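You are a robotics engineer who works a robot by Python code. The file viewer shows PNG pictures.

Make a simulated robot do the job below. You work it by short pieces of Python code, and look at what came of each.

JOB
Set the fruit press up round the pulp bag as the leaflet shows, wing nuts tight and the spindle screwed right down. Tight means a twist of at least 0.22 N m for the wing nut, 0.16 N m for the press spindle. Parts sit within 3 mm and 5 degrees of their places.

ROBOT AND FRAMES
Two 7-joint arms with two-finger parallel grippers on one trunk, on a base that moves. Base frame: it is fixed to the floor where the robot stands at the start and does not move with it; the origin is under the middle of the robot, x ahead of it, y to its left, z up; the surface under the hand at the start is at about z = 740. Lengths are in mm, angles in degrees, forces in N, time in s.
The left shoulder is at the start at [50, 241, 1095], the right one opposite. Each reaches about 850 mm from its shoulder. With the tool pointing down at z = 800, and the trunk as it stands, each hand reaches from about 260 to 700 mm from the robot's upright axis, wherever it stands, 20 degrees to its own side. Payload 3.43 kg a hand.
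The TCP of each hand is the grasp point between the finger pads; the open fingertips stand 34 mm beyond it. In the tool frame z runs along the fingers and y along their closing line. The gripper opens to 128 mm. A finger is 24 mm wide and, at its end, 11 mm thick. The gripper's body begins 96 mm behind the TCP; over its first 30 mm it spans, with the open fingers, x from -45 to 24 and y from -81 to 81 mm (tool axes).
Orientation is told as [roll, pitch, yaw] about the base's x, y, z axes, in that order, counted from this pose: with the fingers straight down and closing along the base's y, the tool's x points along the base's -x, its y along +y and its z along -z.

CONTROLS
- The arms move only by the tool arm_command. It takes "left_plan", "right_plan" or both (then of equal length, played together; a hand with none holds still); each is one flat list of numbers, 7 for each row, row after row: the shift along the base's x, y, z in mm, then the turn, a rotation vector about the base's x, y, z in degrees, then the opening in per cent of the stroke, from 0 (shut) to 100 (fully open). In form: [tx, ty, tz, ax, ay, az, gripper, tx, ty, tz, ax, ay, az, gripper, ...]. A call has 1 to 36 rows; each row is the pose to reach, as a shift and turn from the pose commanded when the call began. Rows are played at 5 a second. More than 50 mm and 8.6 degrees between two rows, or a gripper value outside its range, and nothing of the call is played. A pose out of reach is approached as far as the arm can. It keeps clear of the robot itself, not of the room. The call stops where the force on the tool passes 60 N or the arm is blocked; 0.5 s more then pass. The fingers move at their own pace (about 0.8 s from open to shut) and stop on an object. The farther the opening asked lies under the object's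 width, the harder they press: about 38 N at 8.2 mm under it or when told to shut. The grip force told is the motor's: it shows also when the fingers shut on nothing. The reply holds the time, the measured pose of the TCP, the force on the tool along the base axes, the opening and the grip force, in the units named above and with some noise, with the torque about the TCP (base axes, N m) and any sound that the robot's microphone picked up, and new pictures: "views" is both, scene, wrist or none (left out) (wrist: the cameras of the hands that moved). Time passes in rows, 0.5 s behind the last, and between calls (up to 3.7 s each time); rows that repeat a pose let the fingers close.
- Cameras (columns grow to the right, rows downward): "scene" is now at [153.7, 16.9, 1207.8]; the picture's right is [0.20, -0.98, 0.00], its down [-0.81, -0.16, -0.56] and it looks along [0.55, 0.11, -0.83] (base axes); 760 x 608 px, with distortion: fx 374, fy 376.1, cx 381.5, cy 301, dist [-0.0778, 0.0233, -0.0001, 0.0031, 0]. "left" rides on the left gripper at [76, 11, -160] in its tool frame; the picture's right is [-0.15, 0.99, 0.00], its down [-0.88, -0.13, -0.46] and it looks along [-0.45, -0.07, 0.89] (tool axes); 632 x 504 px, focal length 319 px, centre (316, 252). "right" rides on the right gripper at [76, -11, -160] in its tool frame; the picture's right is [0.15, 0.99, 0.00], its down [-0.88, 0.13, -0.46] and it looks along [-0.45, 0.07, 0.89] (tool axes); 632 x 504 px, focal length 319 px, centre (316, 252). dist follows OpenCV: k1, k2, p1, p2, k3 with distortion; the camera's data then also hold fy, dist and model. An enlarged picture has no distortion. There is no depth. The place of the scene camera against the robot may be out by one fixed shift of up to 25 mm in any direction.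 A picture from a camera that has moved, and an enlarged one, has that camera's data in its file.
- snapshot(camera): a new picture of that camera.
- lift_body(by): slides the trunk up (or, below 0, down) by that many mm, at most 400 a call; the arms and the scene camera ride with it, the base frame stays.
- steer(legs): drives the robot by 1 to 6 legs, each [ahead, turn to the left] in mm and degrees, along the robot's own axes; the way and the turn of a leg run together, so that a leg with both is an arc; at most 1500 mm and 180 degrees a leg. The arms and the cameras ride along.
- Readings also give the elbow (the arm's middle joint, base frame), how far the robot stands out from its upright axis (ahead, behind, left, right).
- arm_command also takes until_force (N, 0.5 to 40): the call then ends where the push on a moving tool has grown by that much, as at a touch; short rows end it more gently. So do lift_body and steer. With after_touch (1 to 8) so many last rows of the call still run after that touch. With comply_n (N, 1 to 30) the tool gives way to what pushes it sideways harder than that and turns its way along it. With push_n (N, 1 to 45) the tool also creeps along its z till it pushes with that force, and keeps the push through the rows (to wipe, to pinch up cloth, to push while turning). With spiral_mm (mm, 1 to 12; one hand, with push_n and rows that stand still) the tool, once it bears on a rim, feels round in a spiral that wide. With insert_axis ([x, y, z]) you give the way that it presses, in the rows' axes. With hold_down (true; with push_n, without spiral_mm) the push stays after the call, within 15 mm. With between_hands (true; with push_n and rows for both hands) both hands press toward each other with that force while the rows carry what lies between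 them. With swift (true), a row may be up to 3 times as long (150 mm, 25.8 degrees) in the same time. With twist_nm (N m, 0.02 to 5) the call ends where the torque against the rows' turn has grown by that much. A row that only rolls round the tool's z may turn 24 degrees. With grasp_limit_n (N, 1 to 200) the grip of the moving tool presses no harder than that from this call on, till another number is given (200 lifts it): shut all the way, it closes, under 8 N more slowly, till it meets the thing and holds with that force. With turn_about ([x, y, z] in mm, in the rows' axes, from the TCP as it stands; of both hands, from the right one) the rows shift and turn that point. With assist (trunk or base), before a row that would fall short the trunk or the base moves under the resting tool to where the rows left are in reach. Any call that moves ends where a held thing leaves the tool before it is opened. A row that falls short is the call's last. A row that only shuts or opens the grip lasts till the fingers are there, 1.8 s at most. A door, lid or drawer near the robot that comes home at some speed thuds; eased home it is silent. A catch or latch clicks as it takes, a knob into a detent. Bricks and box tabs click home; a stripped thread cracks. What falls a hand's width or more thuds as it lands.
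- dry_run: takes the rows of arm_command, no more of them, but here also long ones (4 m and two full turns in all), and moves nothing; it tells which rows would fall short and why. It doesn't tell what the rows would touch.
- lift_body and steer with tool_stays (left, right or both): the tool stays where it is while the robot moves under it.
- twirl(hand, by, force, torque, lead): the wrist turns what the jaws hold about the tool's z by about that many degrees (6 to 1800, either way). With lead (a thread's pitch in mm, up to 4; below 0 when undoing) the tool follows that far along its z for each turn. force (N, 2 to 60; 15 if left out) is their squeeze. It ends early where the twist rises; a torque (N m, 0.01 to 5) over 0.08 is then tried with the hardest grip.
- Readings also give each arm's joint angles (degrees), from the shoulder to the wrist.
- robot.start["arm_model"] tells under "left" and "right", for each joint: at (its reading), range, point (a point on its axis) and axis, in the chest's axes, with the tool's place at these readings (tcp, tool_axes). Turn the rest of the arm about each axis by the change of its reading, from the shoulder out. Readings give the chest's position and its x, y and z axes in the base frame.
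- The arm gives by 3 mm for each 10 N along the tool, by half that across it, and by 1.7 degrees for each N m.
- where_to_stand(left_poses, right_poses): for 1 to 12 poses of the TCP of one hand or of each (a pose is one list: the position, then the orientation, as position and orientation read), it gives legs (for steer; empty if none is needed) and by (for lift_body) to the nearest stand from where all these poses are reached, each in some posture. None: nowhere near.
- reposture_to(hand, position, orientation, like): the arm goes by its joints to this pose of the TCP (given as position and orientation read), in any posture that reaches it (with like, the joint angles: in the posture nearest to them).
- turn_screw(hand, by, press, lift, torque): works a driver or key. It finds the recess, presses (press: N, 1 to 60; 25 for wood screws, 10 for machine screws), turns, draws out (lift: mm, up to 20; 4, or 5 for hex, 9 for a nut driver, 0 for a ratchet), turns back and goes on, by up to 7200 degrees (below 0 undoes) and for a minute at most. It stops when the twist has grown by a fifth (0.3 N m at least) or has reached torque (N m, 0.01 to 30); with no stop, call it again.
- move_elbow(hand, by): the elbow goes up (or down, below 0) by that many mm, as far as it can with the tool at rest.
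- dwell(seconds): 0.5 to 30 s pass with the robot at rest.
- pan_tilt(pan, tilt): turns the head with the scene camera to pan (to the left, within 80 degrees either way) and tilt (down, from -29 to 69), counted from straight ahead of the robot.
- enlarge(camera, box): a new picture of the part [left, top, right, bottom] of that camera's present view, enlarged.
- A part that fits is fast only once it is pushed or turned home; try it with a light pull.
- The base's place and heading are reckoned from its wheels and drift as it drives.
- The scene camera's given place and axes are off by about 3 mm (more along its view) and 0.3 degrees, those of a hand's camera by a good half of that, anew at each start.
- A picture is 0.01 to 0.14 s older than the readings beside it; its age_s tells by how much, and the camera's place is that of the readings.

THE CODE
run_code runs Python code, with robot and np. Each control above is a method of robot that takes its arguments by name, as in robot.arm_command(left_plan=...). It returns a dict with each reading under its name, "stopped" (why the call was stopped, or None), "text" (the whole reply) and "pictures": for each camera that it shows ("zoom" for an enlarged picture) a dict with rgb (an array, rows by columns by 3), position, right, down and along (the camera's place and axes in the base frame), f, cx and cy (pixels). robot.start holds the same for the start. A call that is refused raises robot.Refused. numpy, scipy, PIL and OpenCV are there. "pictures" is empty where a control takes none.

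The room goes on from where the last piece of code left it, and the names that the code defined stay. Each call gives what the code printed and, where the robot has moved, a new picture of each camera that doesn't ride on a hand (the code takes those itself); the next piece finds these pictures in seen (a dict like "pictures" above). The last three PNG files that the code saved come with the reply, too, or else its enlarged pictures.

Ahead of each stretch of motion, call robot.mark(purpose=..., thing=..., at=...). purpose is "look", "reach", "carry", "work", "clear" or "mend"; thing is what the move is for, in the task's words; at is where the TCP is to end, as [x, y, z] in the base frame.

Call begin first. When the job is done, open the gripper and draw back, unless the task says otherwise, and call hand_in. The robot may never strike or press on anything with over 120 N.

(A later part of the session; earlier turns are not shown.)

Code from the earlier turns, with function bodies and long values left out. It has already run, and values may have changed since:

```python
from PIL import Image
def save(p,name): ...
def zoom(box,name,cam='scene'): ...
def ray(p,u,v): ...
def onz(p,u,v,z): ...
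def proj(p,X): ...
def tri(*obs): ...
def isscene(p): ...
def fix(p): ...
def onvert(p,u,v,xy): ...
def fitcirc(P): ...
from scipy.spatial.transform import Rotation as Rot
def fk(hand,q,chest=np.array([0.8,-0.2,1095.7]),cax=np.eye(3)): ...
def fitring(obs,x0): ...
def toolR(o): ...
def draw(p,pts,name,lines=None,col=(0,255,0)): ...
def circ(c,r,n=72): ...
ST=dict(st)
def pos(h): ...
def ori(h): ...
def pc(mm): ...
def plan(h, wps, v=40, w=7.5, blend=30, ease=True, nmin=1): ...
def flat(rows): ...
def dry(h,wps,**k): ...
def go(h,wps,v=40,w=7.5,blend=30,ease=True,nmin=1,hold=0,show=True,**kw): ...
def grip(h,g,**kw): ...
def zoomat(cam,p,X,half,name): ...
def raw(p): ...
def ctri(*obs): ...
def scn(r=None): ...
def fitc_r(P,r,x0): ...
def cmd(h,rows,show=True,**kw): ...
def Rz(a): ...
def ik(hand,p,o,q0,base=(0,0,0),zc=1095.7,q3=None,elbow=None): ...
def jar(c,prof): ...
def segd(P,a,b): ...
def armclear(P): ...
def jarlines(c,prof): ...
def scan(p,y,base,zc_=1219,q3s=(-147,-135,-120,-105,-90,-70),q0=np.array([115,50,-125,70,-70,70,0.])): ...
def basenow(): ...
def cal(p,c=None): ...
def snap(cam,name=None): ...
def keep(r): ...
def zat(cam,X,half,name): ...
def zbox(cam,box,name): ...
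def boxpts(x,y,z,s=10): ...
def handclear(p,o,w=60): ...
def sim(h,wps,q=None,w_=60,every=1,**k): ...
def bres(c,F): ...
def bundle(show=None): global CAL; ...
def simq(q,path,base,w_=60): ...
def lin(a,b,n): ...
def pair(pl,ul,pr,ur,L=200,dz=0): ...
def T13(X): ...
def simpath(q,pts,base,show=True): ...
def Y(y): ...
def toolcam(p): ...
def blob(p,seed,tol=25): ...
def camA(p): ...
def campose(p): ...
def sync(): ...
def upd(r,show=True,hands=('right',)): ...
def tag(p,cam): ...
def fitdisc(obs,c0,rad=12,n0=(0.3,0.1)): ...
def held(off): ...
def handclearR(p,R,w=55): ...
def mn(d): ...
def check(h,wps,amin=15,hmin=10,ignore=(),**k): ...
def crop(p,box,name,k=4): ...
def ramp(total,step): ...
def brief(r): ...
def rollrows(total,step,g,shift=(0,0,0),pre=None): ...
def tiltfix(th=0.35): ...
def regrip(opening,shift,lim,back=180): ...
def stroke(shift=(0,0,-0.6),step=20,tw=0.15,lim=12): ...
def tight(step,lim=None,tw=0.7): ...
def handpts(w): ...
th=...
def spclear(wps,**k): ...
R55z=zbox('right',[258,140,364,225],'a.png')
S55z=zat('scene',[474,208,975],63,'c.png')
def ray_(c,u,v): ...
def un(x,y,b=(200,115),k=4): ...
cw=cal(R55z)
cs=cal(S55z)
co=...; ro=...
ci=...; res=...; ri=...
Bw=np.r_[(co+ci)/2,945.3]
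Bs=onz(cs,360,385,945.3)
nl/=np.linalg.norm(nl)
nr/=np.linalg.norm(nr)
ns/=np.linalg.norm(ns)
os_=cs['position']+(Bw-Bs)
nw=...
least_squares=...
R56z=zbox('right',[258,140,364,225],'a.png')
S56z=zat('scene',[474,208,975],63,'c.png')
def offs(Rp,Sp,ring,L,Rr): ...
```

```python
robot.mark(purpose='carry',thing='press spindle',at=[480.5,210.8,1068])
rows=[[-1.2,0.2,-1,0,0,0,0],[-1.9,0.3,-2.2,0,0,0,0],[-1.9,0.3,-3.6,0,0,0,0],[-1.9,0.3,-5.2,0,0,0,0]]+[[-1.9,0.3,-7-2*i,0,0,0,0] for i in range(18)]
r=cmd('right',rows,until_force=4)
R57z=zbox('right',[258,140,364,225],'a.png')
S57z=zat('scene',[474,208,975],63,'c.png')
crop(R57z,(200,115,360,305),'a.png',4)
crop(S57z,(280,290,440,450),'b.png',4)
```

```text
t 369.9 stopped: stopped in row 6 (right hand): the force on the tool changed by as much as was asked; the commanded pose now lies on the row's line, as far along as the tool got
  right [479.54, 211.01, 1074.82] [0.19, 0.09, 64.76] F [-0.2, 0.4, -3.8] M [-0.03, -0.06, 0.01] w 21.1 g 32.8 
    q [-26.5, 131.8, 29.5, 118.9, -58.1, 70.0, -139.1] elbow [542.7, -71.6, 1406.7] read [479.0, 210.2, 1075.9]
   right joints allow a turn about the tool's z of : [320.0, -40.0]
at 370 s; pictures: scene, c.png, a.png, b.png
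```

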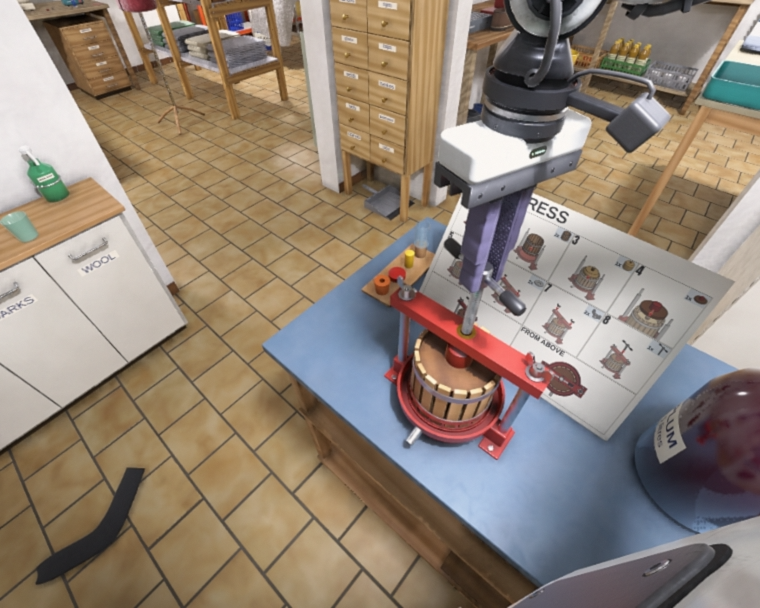

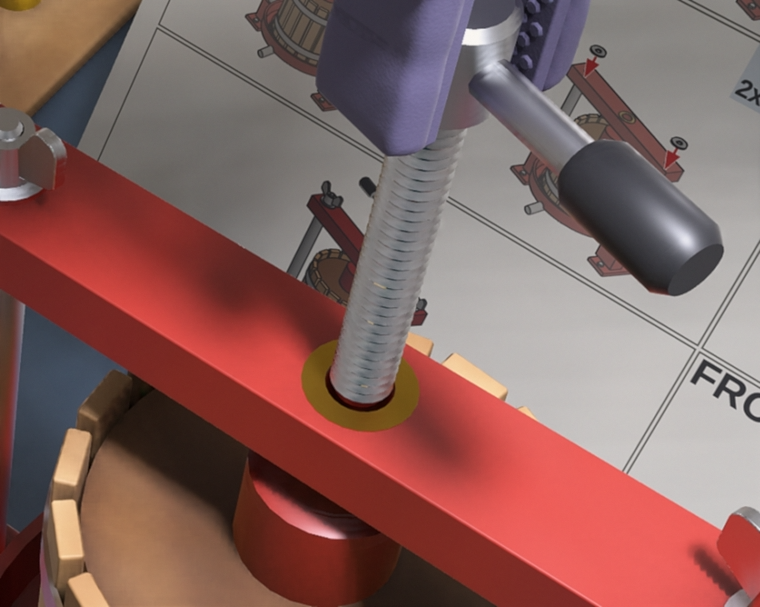

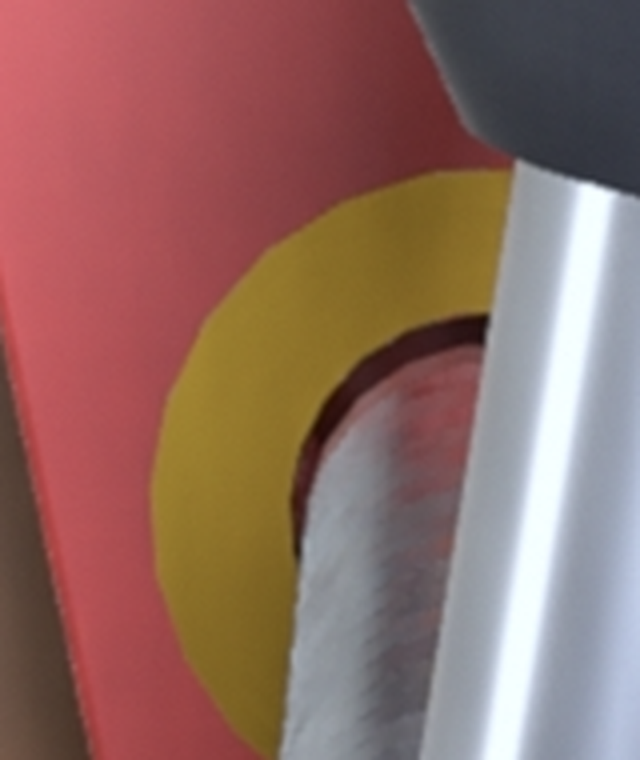

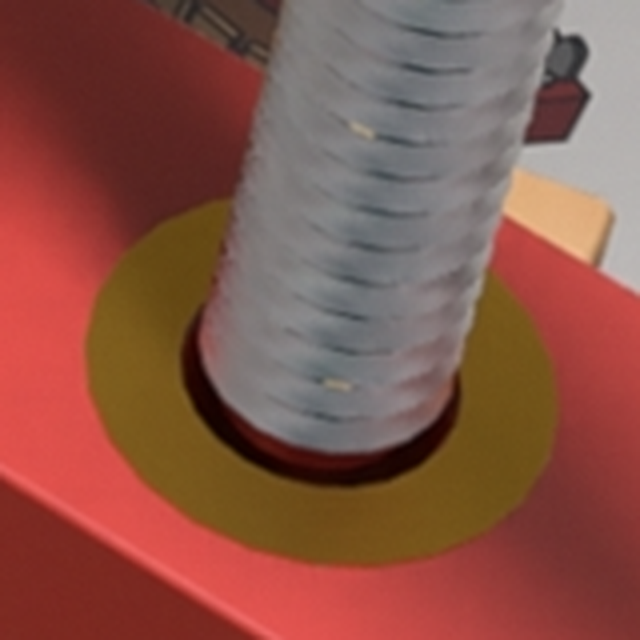

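```python
rows=rollrows(270,15,0); print(len(rows), robot.dry_run(right_plan=flat(rows))['text'])
robot.mark(purpose='work',thing='press spindle',at=[480,211,1072])
r=cmd('right',rows,twist_nm=0.14,push_n=4)
print(r['text'][-600:])
R58z=zbox('right',[258,140,364,225],'a.png')
S58z=zat('scene',[474,208,975],63,'c.png')
crop(S58z,(280,290,440,450),'b.png',4)
```

```text
19 every row is in reach
t 374.1 stopped: None
  right [478.23, 211.25, 1071.5] [0.21, 0.1, 154.7] F [-4.1, 0.2, -0.5] M [-0.07, 0.05, 0.03] w 21.1 g 32.4 
    q [-19.0, 148.0, 13.3, 119.2, -43.1, 55.6, 118.9] elbow [482.5, -43.3, 1465.5] read [478.2, 210.1, 1070.2]
   right joints allow a turn about the tool's z of : [50.0, -310.0]
154.8]
right_contact_force: [-4.1, 0.2, -0.5]
right_wrist_torque: [-0.07, 0.05, 0.03]
right_gripper_width: 21.1
right_grasp_force: 32.4
right_joint angles: [-19.0, 148.0, 13.3, 119.2, -43.1, 55.6, 118.9]
right_elbow: [482.5, -43.3, 1465.5]
right joints allow a turn about the tool's z of: [50.0, -310.0]
trunk travel left (down, up): [-392.0, 9.0]
robot x, y, heading: [54.5, 6.2, 62.5]
stands out: [446.0, 280.0, 550.0, 470.0]
chest position: [53.8, 5.9, 1220.8]
chest axes: [[0.4662, 0.8847, 0.0001], [-0.8847, 0.4662, -0.0005], [-0.0005, 0.0001, 1.0]]
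head pan, tilt: [-27.9, 48.0]
stops so far: 1
at 374 s; pictures: scene, a.png, c.png, b.png
```

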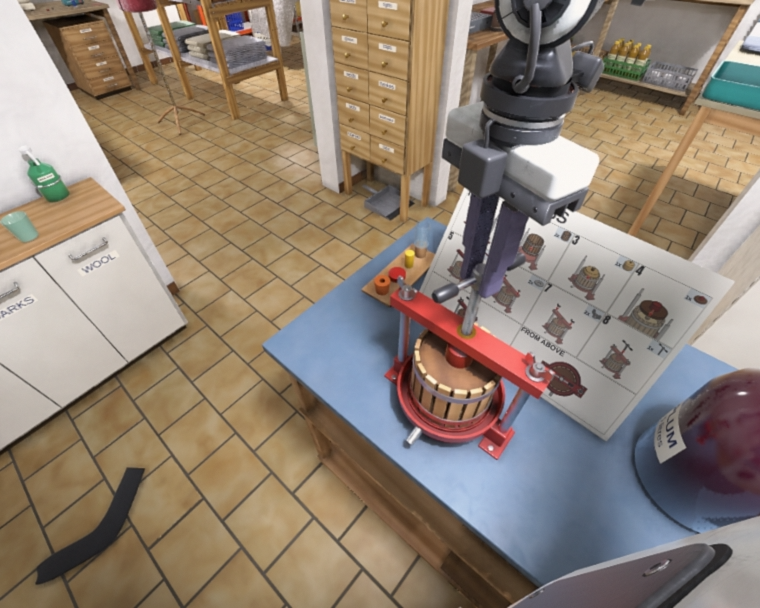

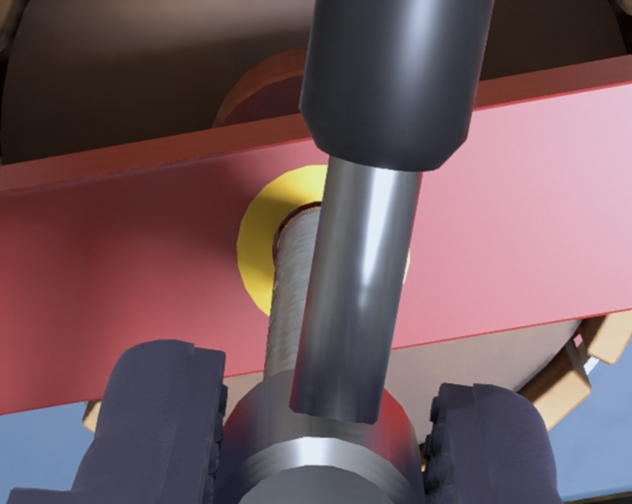

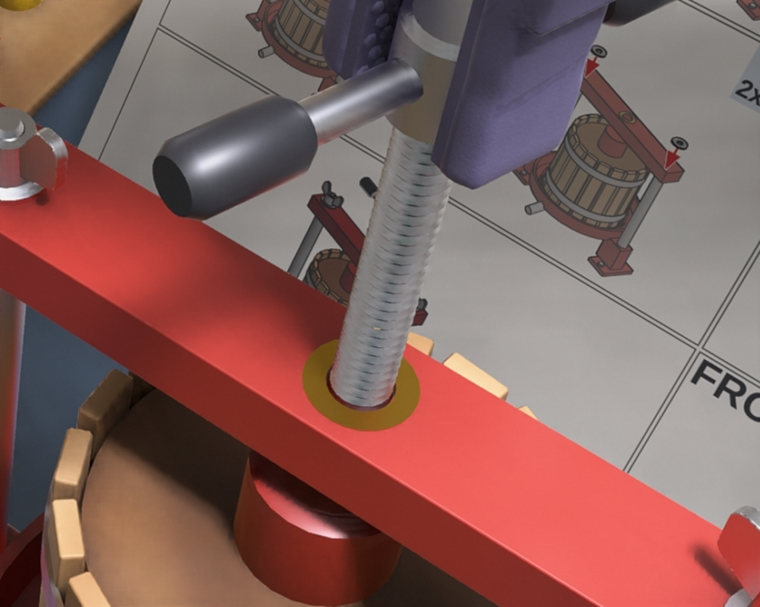

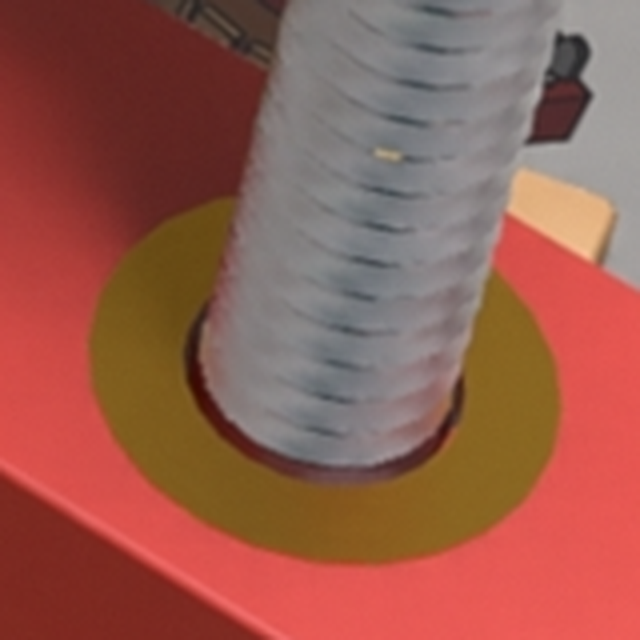

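```python
CX=np.array([479.0,210.7]); RC=52.
def pol(r,az): return CX+r*np.array([np.cos(np.radians(az)),np.sin(np.radians(az))])
def chkrows(rows):
    p0=pos('right'); R0=Rot.from_euler('xyz',ori('right'),degrees=True)
    base,zc_=basenow(); q=np.array(ST['right_joint angles'],float); ma=mh=999; qs=[]
    for x in rows:
        o=(Rot.from_rotvec(x[3:6],degrees=True)*R0).as_euler('xyz',degrees=True)
        q,P,e=ik('right',p0+x[:3],o,q,base,zc_); qs.append(q.copy())
        ma=min(ma,min(armclear(P).values())); mh=min(mh,min(handclear(p0+x[:3],o,40).values()))
    t=robot.dry_run(right_plan=flat(rows))['text']; qs=np.array(qs)
    print(len(rows),t,'arm',ma,'hand',mh,'q min',qs.min(0).round(),'max',qs.max(0).round(),'end',q.round())
    return t=='every row is in reach' and ma>60 and mh>30
# (radius, azimuth, dz, grip)
K=[(0,250,0,pc(34)),(0,250,13,pc(34)),(5,252,28,pc(34)),(26,255,32,0),(47,255,28,0),(RC,241,13,0),(RC,222,-2,0),(RC,202,-5,0),(RC,184,-5,0)]
az=184
for s in [18,20,22,24,26,26,26,26,26,26,26,26,26,26,26,26,24,18,12]:
    az-=s; K.append((RC,az,-5-(184-az)/120,0))
rows=np.array([[*(pol(r_,a_)-CX),dz,0,0,max(0,i-1)*2.5,g] for i,(r_,a_,dz,g) in enumerate(K)])
print(az,chkrows(rows))
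S59=zat('scene',[474,208,1030],63,'a.png')
```

```text
28 every row is in reach arm 207 hand 183 q min [-36. 127.  12. 108. -61.  55.  65.] max [ -7. 147.  34. 131. -42.  69. 120.] end [-36. 141.  34. 110. -56.  66.  65.]
-266 True
at 374 s; pictures: scene, a.png
```

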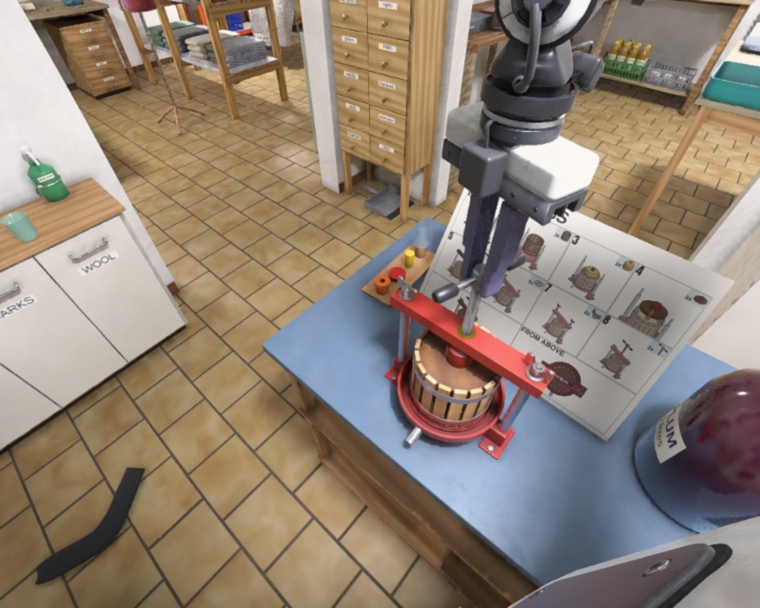

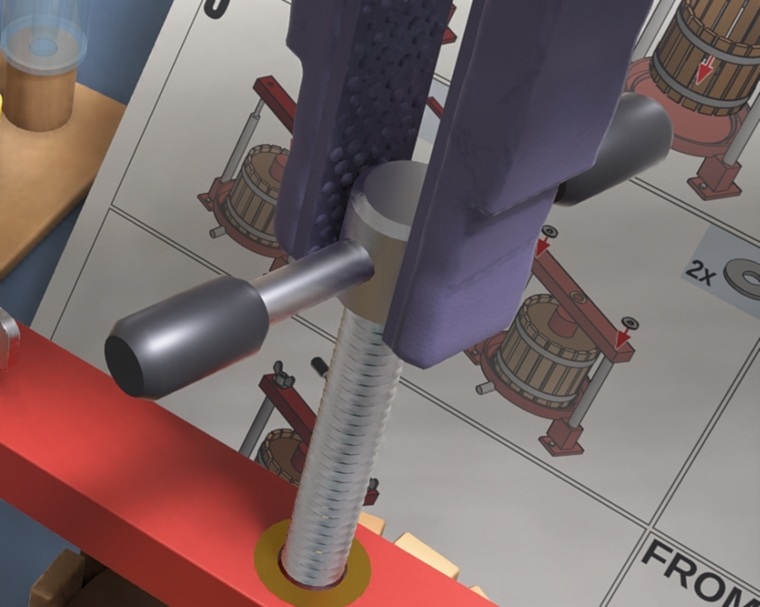

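View /workdir/runs/start0/l3.png

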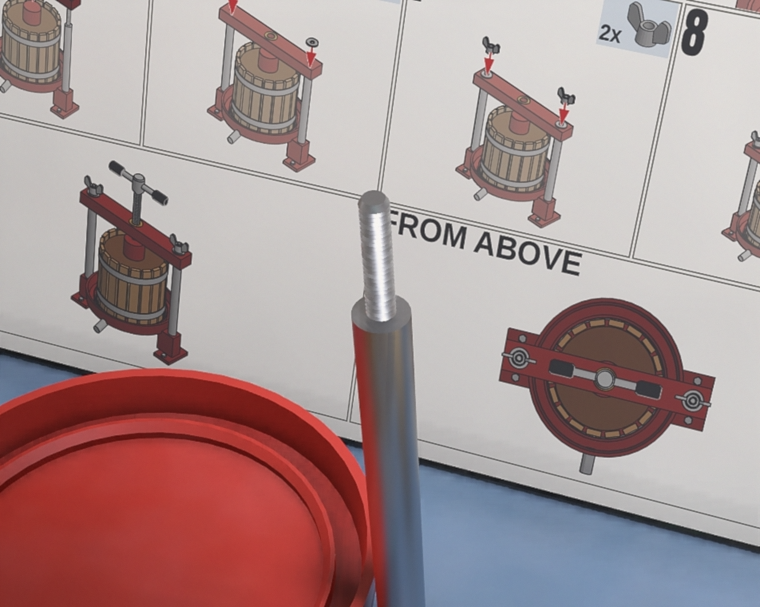

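View /workdir/runs/start0/l2.png

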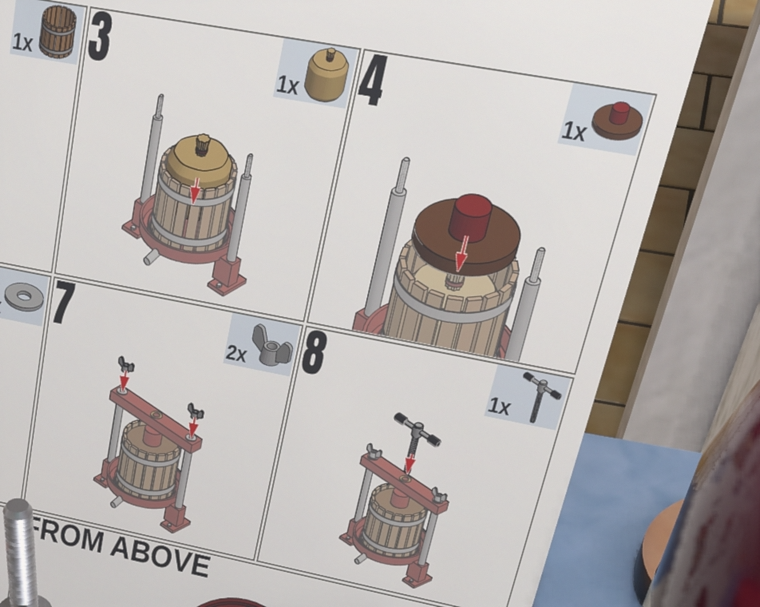

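View /workdir/runs/start0/l1.png

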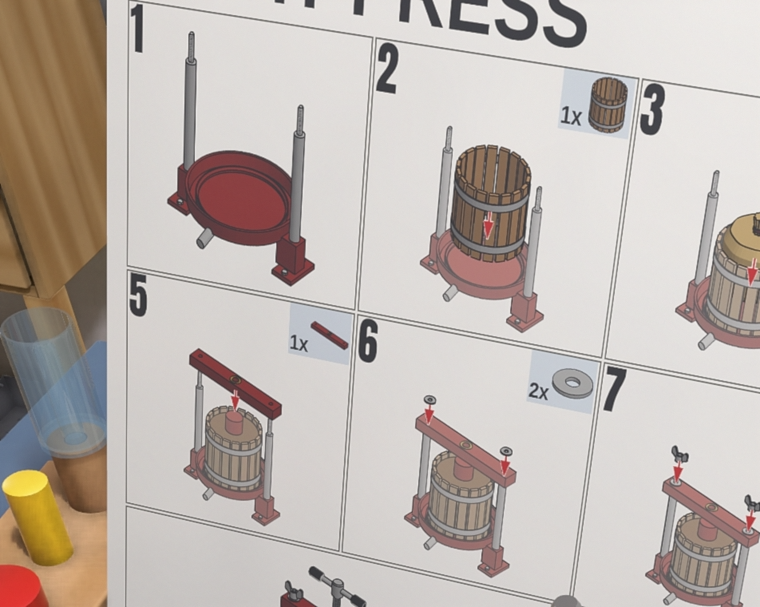

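```python
Image.open('l3.png').crop((60,150,220,375)).resize((800,1125),Image.LANCZOS).save('a.png')
Sb=zat('scene',[475,208,905],40,'b.png')
cs=cal(Sb)
L=[np.c_[475.5+r_*np.cos(th),208.3+r_*np.sin(th),z+0*th] for r_,z in ((20,913),(5.5,913),(12.95,945.3))]
draw(cs,None,'c.png',lines=L)
```

```text
at 374 s; pictures: a.png, b.png, c.png
```

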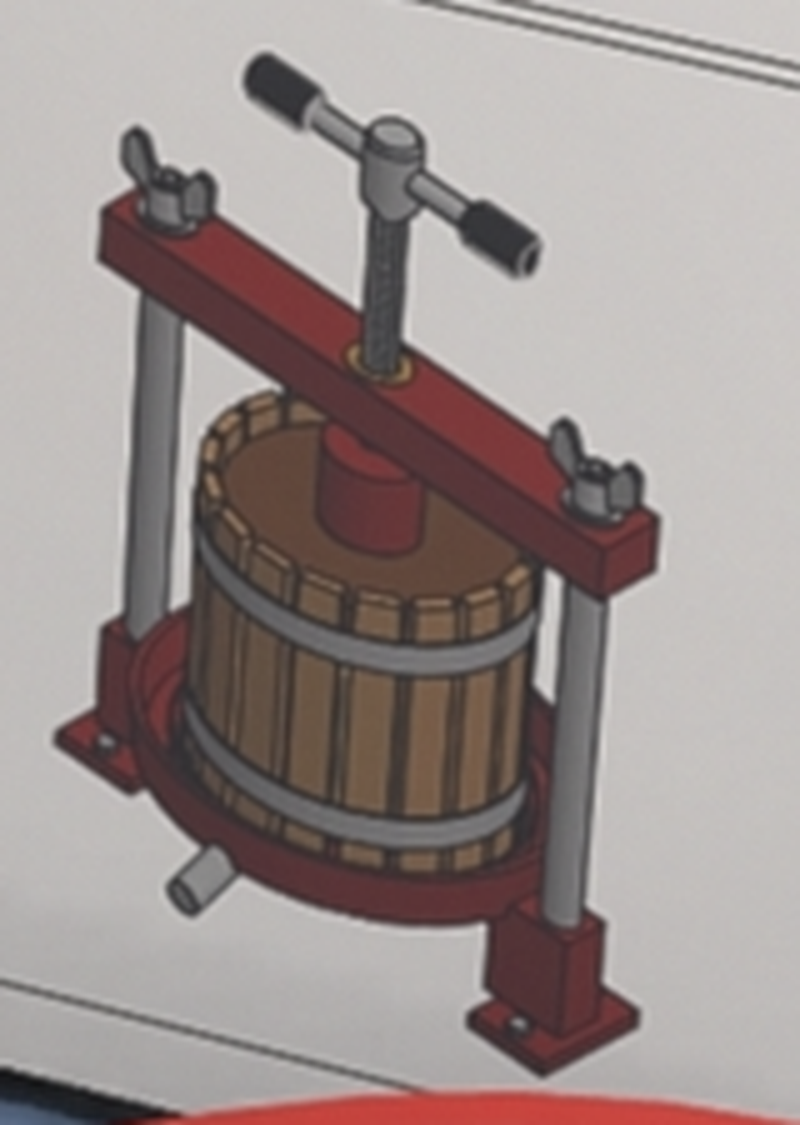

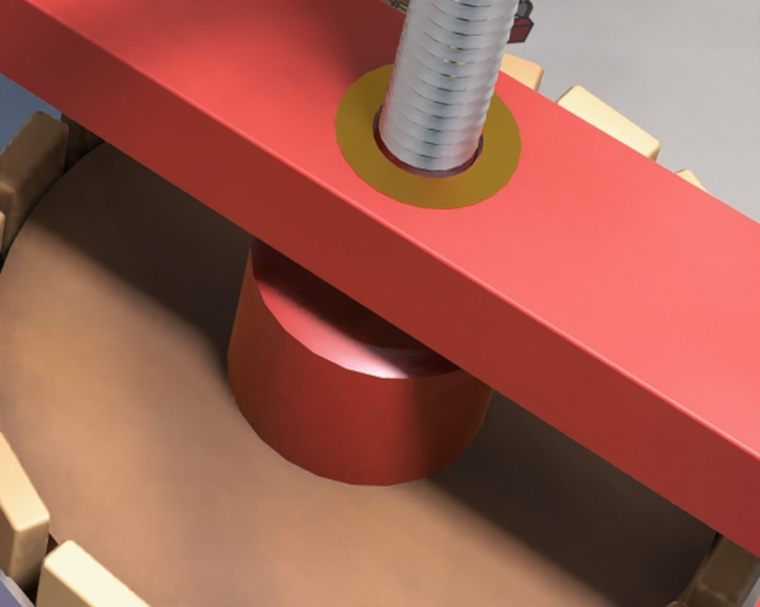

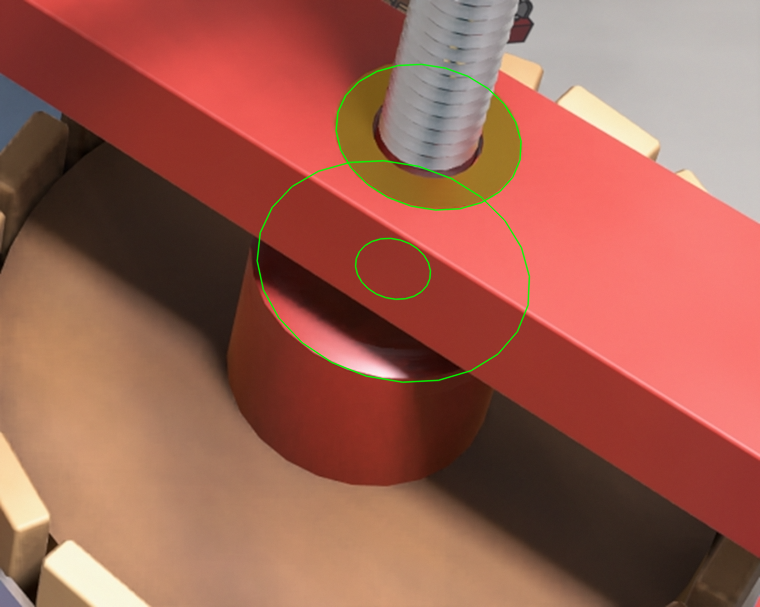

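```python
robot.mark(purpose='work',thing='press spindle',at=[*map(float,pol(RC,az).round(1)),1063.0])
r=cmd('right',rows)
CR=dict(az=az,turned=184-az)
S60=zat('scene',[474,208,1020],75,'a.png')
R60=snap('right','b.png')
print([l for l in r['text'].split('\n') if 'sound' in l or 'heard' in l])
```

```text
t 381.0 stopped: None
  right [475.25, 261.31, 1060.64] [0.36, 0.1, -140.12] F [-0.9, 0.2, 0.3] M [-0.02, -0.01, 0.02] w 0.2 g 28.9 
    q [-44.0, 133.3, 45.6, 110.6, -64.1, 74.1, 70.5] elbow [559.2, -17.6, 1372.4] read [474.9, 260.2, 1059.9]
   right joints allow a turn about the tool's z of : [110.0, -240.0]
[]
at 381 s; pictures: scene, a.png, b.png
```

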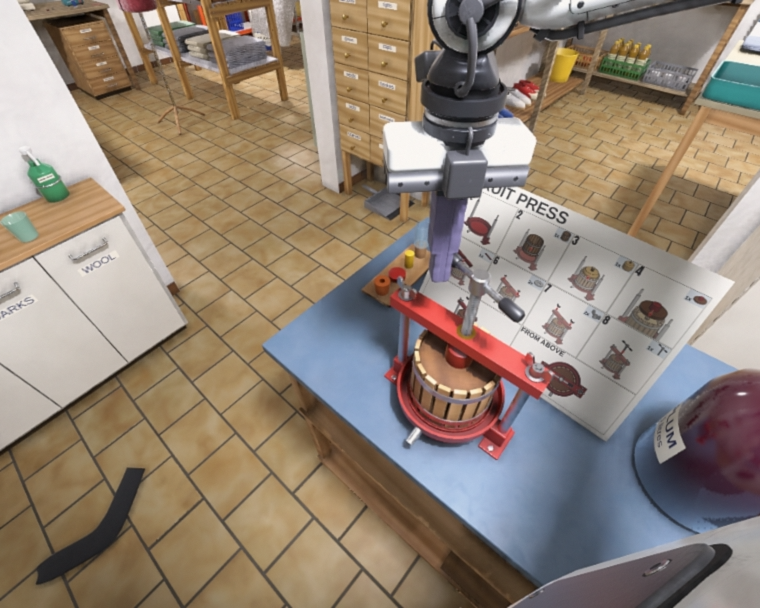

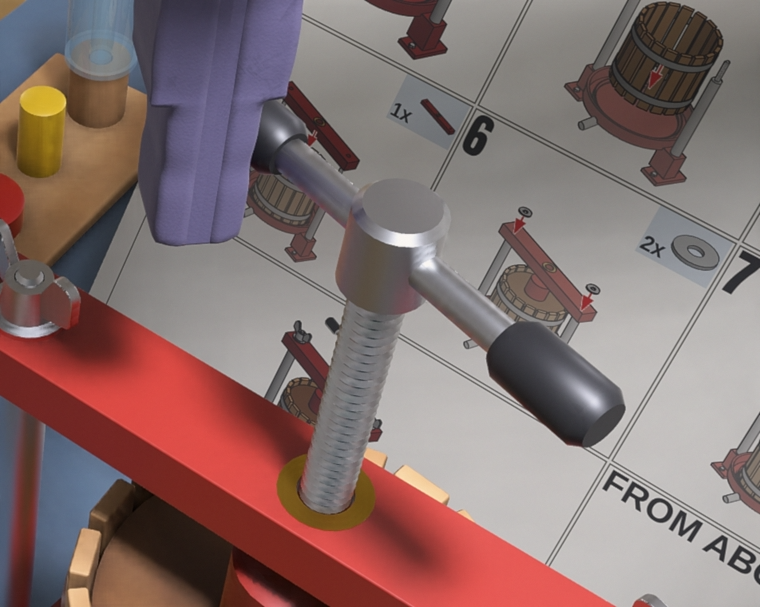

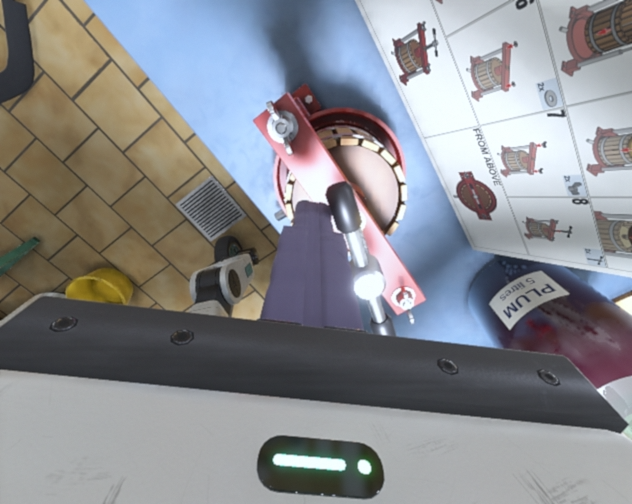

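```python
def axz(S,u,v):
    cs=cal(S); zs=np.arange(900,1100,0.05); q=proj(cs,np.c_[475.54+0*zs,208.31+0*zs,zs]); d=np.linalg.norm(q-[u,v],axis=1); i=d.argmin(); return round(zs[i],2),round(d[i],1)
print('hub top now',axz(S60,400,206),'bush',axz(S60,326,492))
# far edge of the hub's top face, before and now
def farz(S,v,r_=9):
    cs=cal(S); zs=np.arange(1000,1100,0.1); t=np.linspace(0,2*np.pi,73)
    vv=np.array([proj(cs,np.c_[475.54+r_*np.cos(t),208.31+r_*np.sin(t),z+0*t])[:,1].min() for z in zs]); return round(zs[np.abs(vv-v).argmin()],1)
def nearz(S,v,r_,z0=900):
    cs=cal(S); zs=np.arange(z0,1100,0.1); t=np.linspace(0,2*np.pi,73)
    vv=np.array([proj(cs,np.c_[475.54+r_*np.cos(t),208.31+r_*np.sin(t),z+0*t])[:,1].max() for z in zs]); return round(zs[np.abs(vv-v).argmin()],1)
print('before',farz(S59,160),'now',farz(S60,179))
print('shaft edge before',nearz(S58z,290+467/4,7),'at first touch',nearz(S57z,290+453/4,7),'pilot',nearz(S57z,290+473/4,5.5))
print('hub bottom now',nearz(S60,315,11))
```

```text
hub top now (np.float64(1050.6), np.float64(2.0)) bush (np.float64(945.15), np.float64(0.0))
before 1058.4 now 1050.6
shaft edge before 946.3 at first touch 947.8 pilot 944.0
hub bottom now 1026.6
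at 381 s; pictures: none, as the robot has not moved
```

```python
def crankrows(total,step,roll,lead=6):
    n=int(np.ceil(total/step))
    while True:
        sp=np.minimum(1,np.minimum((np.arange(n)+1)/2.6,(n-np.arange(n))/2.6))
        if sp.sum()*step>=total: break
        n+=1
    s=np.cumsum(sp)/sp.sum(); a0=CR['az']
    return np.array([[*(pol(RC,a0-total*x)-pol(RC,a0)),-lead*total*x/360,0,0,roll*x,0] for x in s])
rows=crankrows(810,26,165)
if chkrows(rows):
    robot.mark(purpose='work',thing='press spindle',at=[*map(float,pol(RC,CR['az']-810).round(1)),1047.0])
    r=cmd('right',rows); CR['az']-=810; CR['turned']+=810
    S61=zat('scene',[474,208,1020],75,'a.png')
    S61b=zat('scene',[475,208,905],40,'b.png')
    R61=snap('right','c.png')
    print([l for l in r['text'].split('\n') if 'sound' in l or 'heard' in l], CR)
```

```text
33 every row is in reach arm 124 hand 170 q min [ -55.  107.   42.  108.  -76.   74. -100.] max [-34. 133.  58. 132. -65.  88.  67.] end [ -52.  115.   56.  113.  -76.   85. -100.]
t 388.0 stopped: None
  right [529.92, 213.48, 1048.69] [0.38, -0.08, 25.1] F [-0.2, 0.2, 0.1] M [0.01, -0.04, 0.0] w 0.2 g 29.5 
    q [-46.8, 116.6, 49.8, 113.0, -73.6, 82.5, -100.8] elbow [589.5, -83.3, 1313.6] read [530.8, 213.0, 1048.0]
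   right joints allow a turn about the tool's z of : [290.0, -70.0]
[] {'az': -1076, 'turned': 1260}
at 388 s; pictures: scene, a.png, b.png, c.png
```

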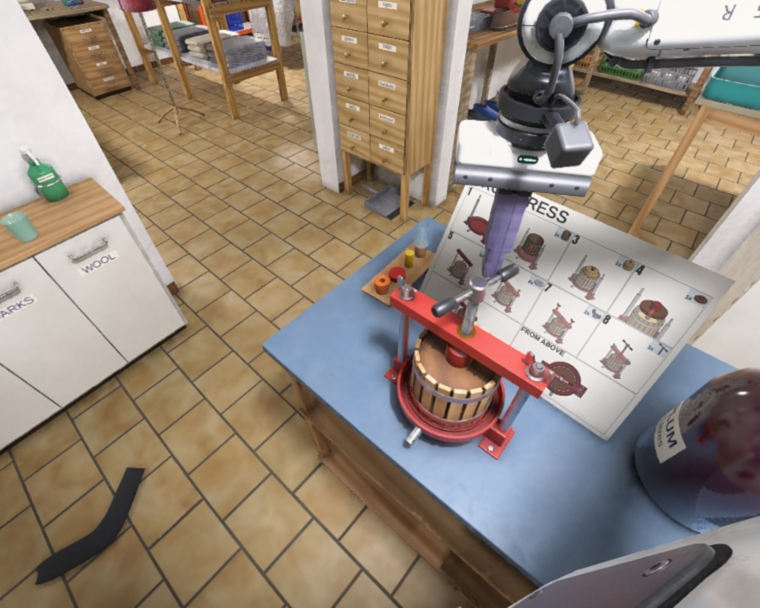

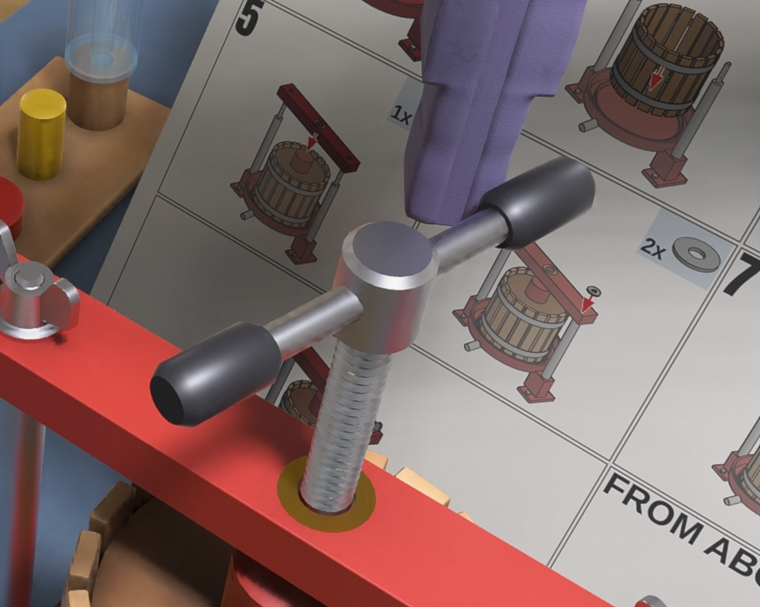

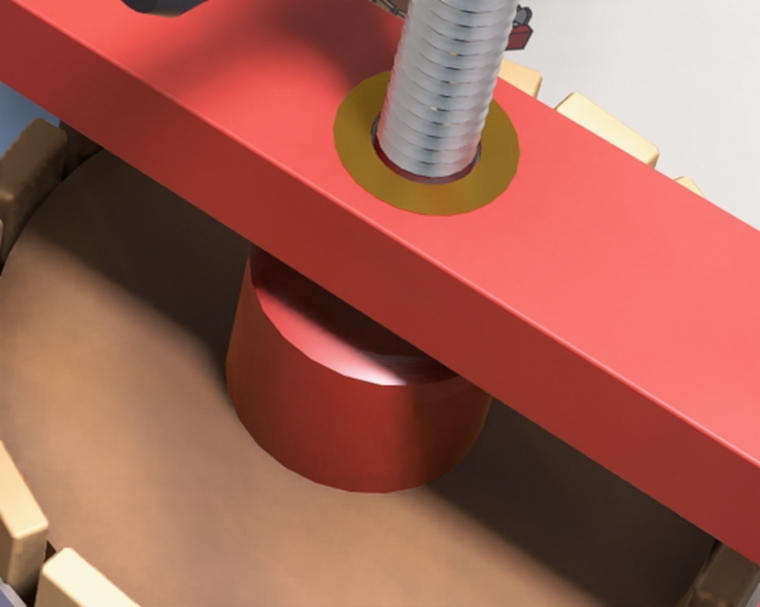

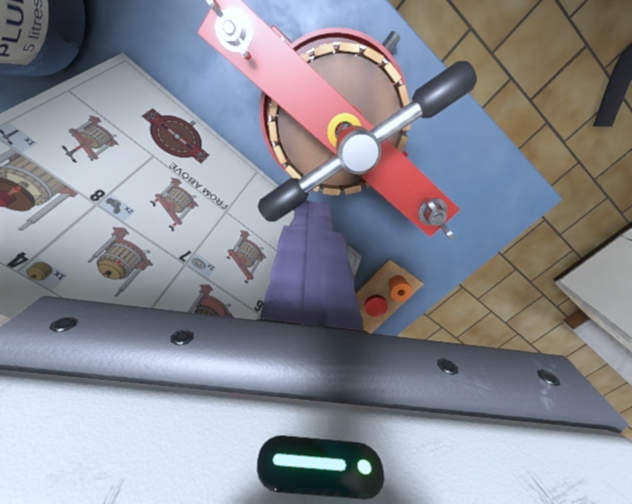

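```python
print('hub top',axz(S61,391,248.5),'bush',axz(S61,326.5,494))
R61z=zat('right',[479,210.7,1030],75,'a.png')
cw=cal(R61)
A=onz(cw,466,78,1025);B=onz(cw,266,209,1025); print(A,B,np.degrees(np.arctan2(*(B-A)[1::-1])), onz(cw,360,154,1037))
```

```text
hub top (np.float64(1037.3), np.float64(1.5)) bush (np.float64(945.0), np.float64(0.6))
[ 421.51  234.3  1025.  ] [ 535.77  185.38 1025.  ] -23.177524309758905 [ 478.94  210.04 1037.  ]
at 388 s; pictures: a.png
```

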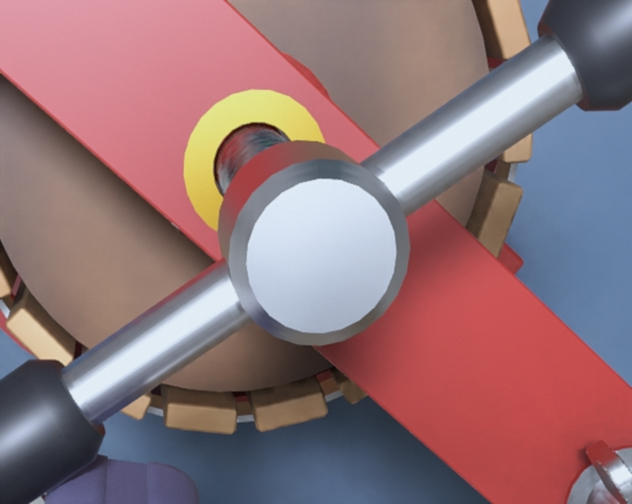

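```python
rows=crankrows(280,12,22)
if chkrows(rows):
    robot.mark(purpose='work',thing='press spindle',at=[*map(float,pol(RC,CR['az']-280).round(1)),1043.0])
    r=cmd('right',rows,until_force=3.5)
    if not r['stopped']: CR['az']-=280; CR['turned']+=280
    S62=zat('scene',[474,208,1020],75,'a.png')
    R62z=zat('right',[479,210.7,1028],75,'b.png')
    R62=snap('right','c.png')
    print([l for l in r['text'].split('\n') if 'sound' in l or 'heard' in l], CR)
```

```text
26 every row is in reach arm 123 hand 170 q min [ -53.  107.   49.  110.  -76.   76. -115.] max [-41. 130.  56. 132. -70.  87. -94.] end [ -53.  128.   55.  110.  -71.   78. -115.]
t 398.1 stopped: stopped in row 24 (right hand): the force on the tool changed by as much as was asked; the commanded pose now lies on the row's line, as far along as the tool got
  right [463.76, 257.2, 1043.52] [0.13, 0.53, 44.83] F [0.3, -0.2, -0.7] M [-0.03, -0.05, 0.01] w 0.2 g 29.3 
    q [-50.6, 130.6, 52.3, 113.0, -68.7, 75.7, -110.1] elbow [571.1, -14.9, 1349.1] read [462.2, 257.6, 1044.2]
   right joints allow a turn about the tool's z of : [290.0, -60.0]
[] {'az': -1076, 'turned': 1260}
at 398 s; pictures: scene, a.png, b.png, c.png
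```

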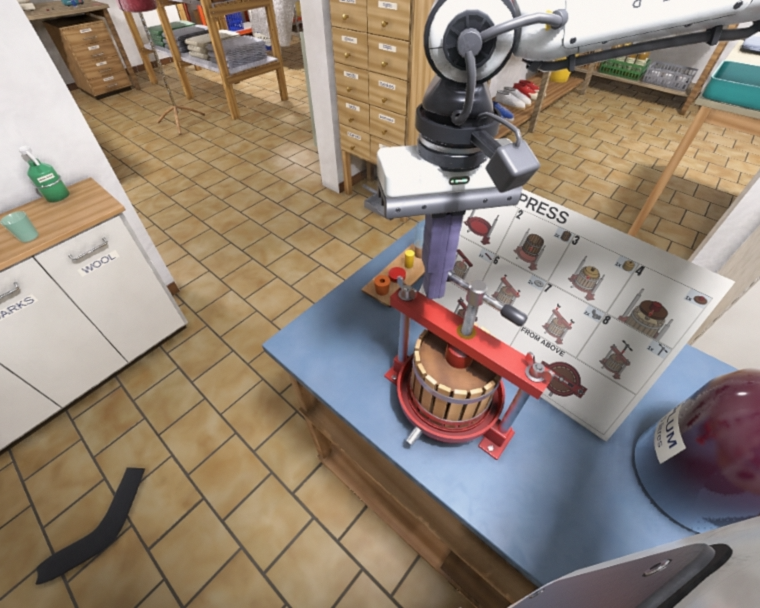

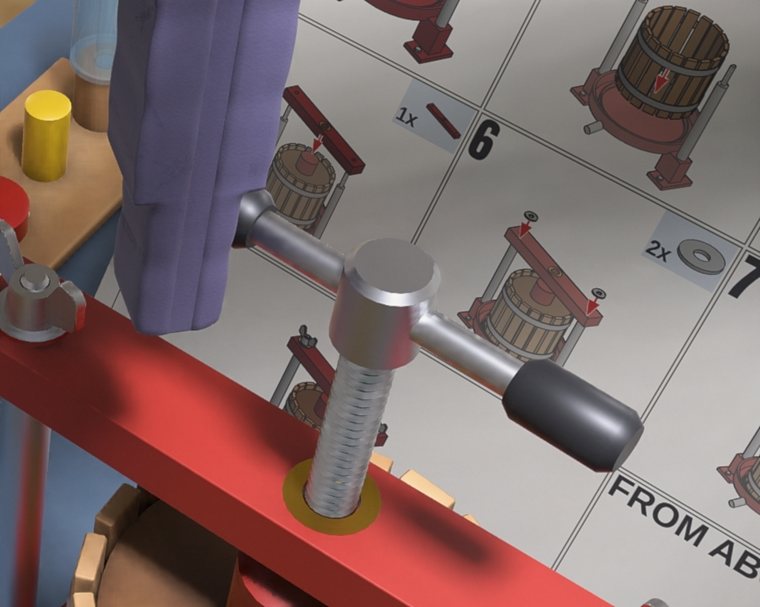

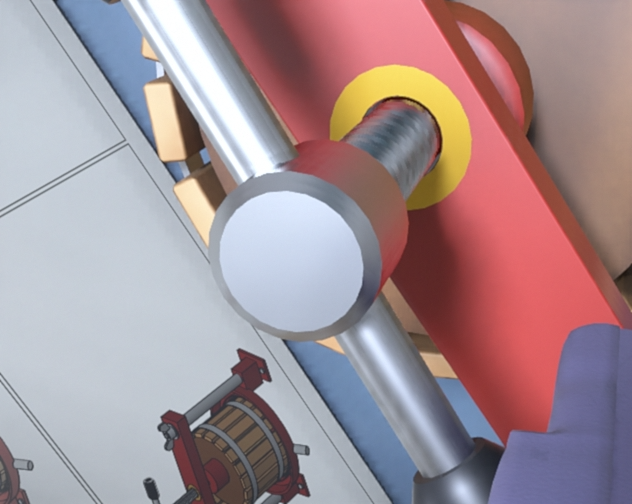

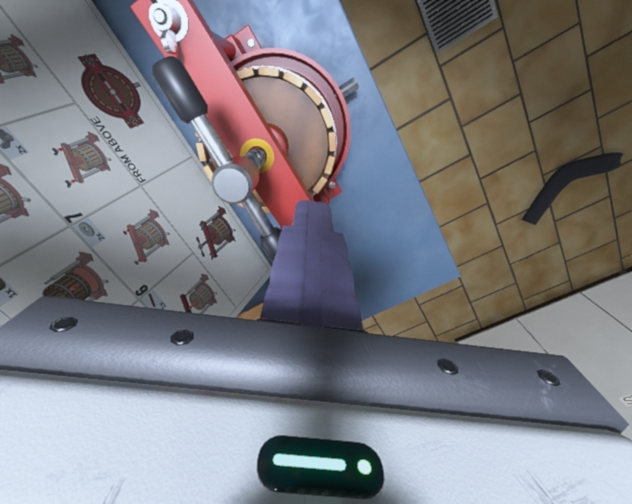

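```python
def baraz(Rp,a,b,z=1021):
    cw=cal(Rp); A=onz(cw,*a,z);B=onz(cw,*b,z); return np.degrees(np.arctan2(*(B-A)[1::-1]))%180
print('bar az',baraz(R62z,(155,0),(447,462)),'hub top',axz(S62,392.5,266),'bush',axz(S62,332,497), 'hub',onz(cal(R62z),291,261,1033))
d=(pos('right')[:2]+np.array(ST['right_position'][:2]))/2-CX; a0=np.degrees(np.arctan2(d[1],d[0])); print(a0,np.linalg.norm(d))
CR['az']=a0
rows=np.array([[*(pol(50,a0-1.3*i)-pol(50,a0)),-1.3*i/60,0,0,0,0] for i in range(1,23)])
if chkrows(rows):
    robot.mark(purpose='work',thing='press spindle',at=[*map(float,pol(50,a0-15).round(1)),1043.5])
    r=cmd('right',rows,until_force=6.5)
    S63=zat('scene',[474,208,1020],75,'a.png')
    R63z=zat('right',[479,210.7,1028],75,'b.png')
    S63b=zat('scene',[475,208,905],40,'c.png')
    print(r['text'][-1100:])
```

```text
bar az 80.5603266807659 hub top (np.float64(1032.85), np.float64(0.7)) bush (np.float64(945.05), np.float64(1.5)) hub [ 480.52  209.   1033.  ]
108.14613966230633 48.93370617478305
22 every row is in reach arm 188 hand 207 q min [ -51.  129.   51.  110.  -69.   76. -115.] max [ -51.  130.   52.  113.  -69.   77. -111.] end [ -51.  129.   51.  110.  -69.   77. -115.]
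t 401.5 stopped: stopped in row 14 (right hand): the force on the tool changed by as much as was asked; the commanded pose now lies on the row's line, as far along as the tool got
  right [473.93, 261.4, 1043.98] [0.28, 0.51, 44.9] F [-1.6, -1.0, 0.3] M [0.01, 0.06, 0.0] w 0.2 g 30.3 
    q [-50.9, 130.3, 51.8, 111.1, -68.7, 75.9, -112.4] elbow [570.7, -15.4, 1349.4] read [472.9, 260.7, 1044.1]
   right joints allow a turn about the tool's z of : [290.0, -60.0]
3.6]
left_orientation: [-0.2, 0.1, 62.8]
left_contact_force: [0.5, -0.7, 0.3]
left_wrist_torque: [0.01, -0.01, 0.01]
left_gripper_width: 125.6
left_grasp_force: 0.1
left_joint angles: [123.0, 56.2, -91.6, 111.4, -62.6, 106.6, -120.4]
left_elbow: [-280.4, 419.1, 1326.0]
right_position: [472.9, 260.7, 1044.1]
right_orientation: [0.2, 0.5, 44.9]
right_contact_force: [-1.6, -1.0, 0.3]
right_wrist_torque: [0.01, 0.06, 0.0]
right_gripper_width: 0.2
right_grasp_force: 30.3
right_joint angles: [-50.9, 130.3, 51.8, 111.1, -68.7, 75.9, -112.4]
right_elbow: [570.7, -15.4, 1349.4]
right joints allow a turn about the tool's z of: [290.0, -60.0]
trunk travel left (down, up): [-393.0, 9.0]
robot x, y, heading: [54.5, 6.2, 62.5]
stands out: [471.0, 280.0, 550.0, 540.0]
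chest position: [53.6, 5.1, 1221.7]
chest axes: [[0.4663, 0.8846, 0.0003], [-0.8846, 0.4663, -0.0002], [-0.0003, -0.0002, 1.0]]
head pan, tilt: [-27.9, 48.0]
stops so far: 1
stopped in row 14 (right hand): the force on the tool changed by as much as was asked; the commanded pose now lies on the row's line, as far along as the tool got
at 401 s; pictures: scene, a.png, b.png, c.png
```

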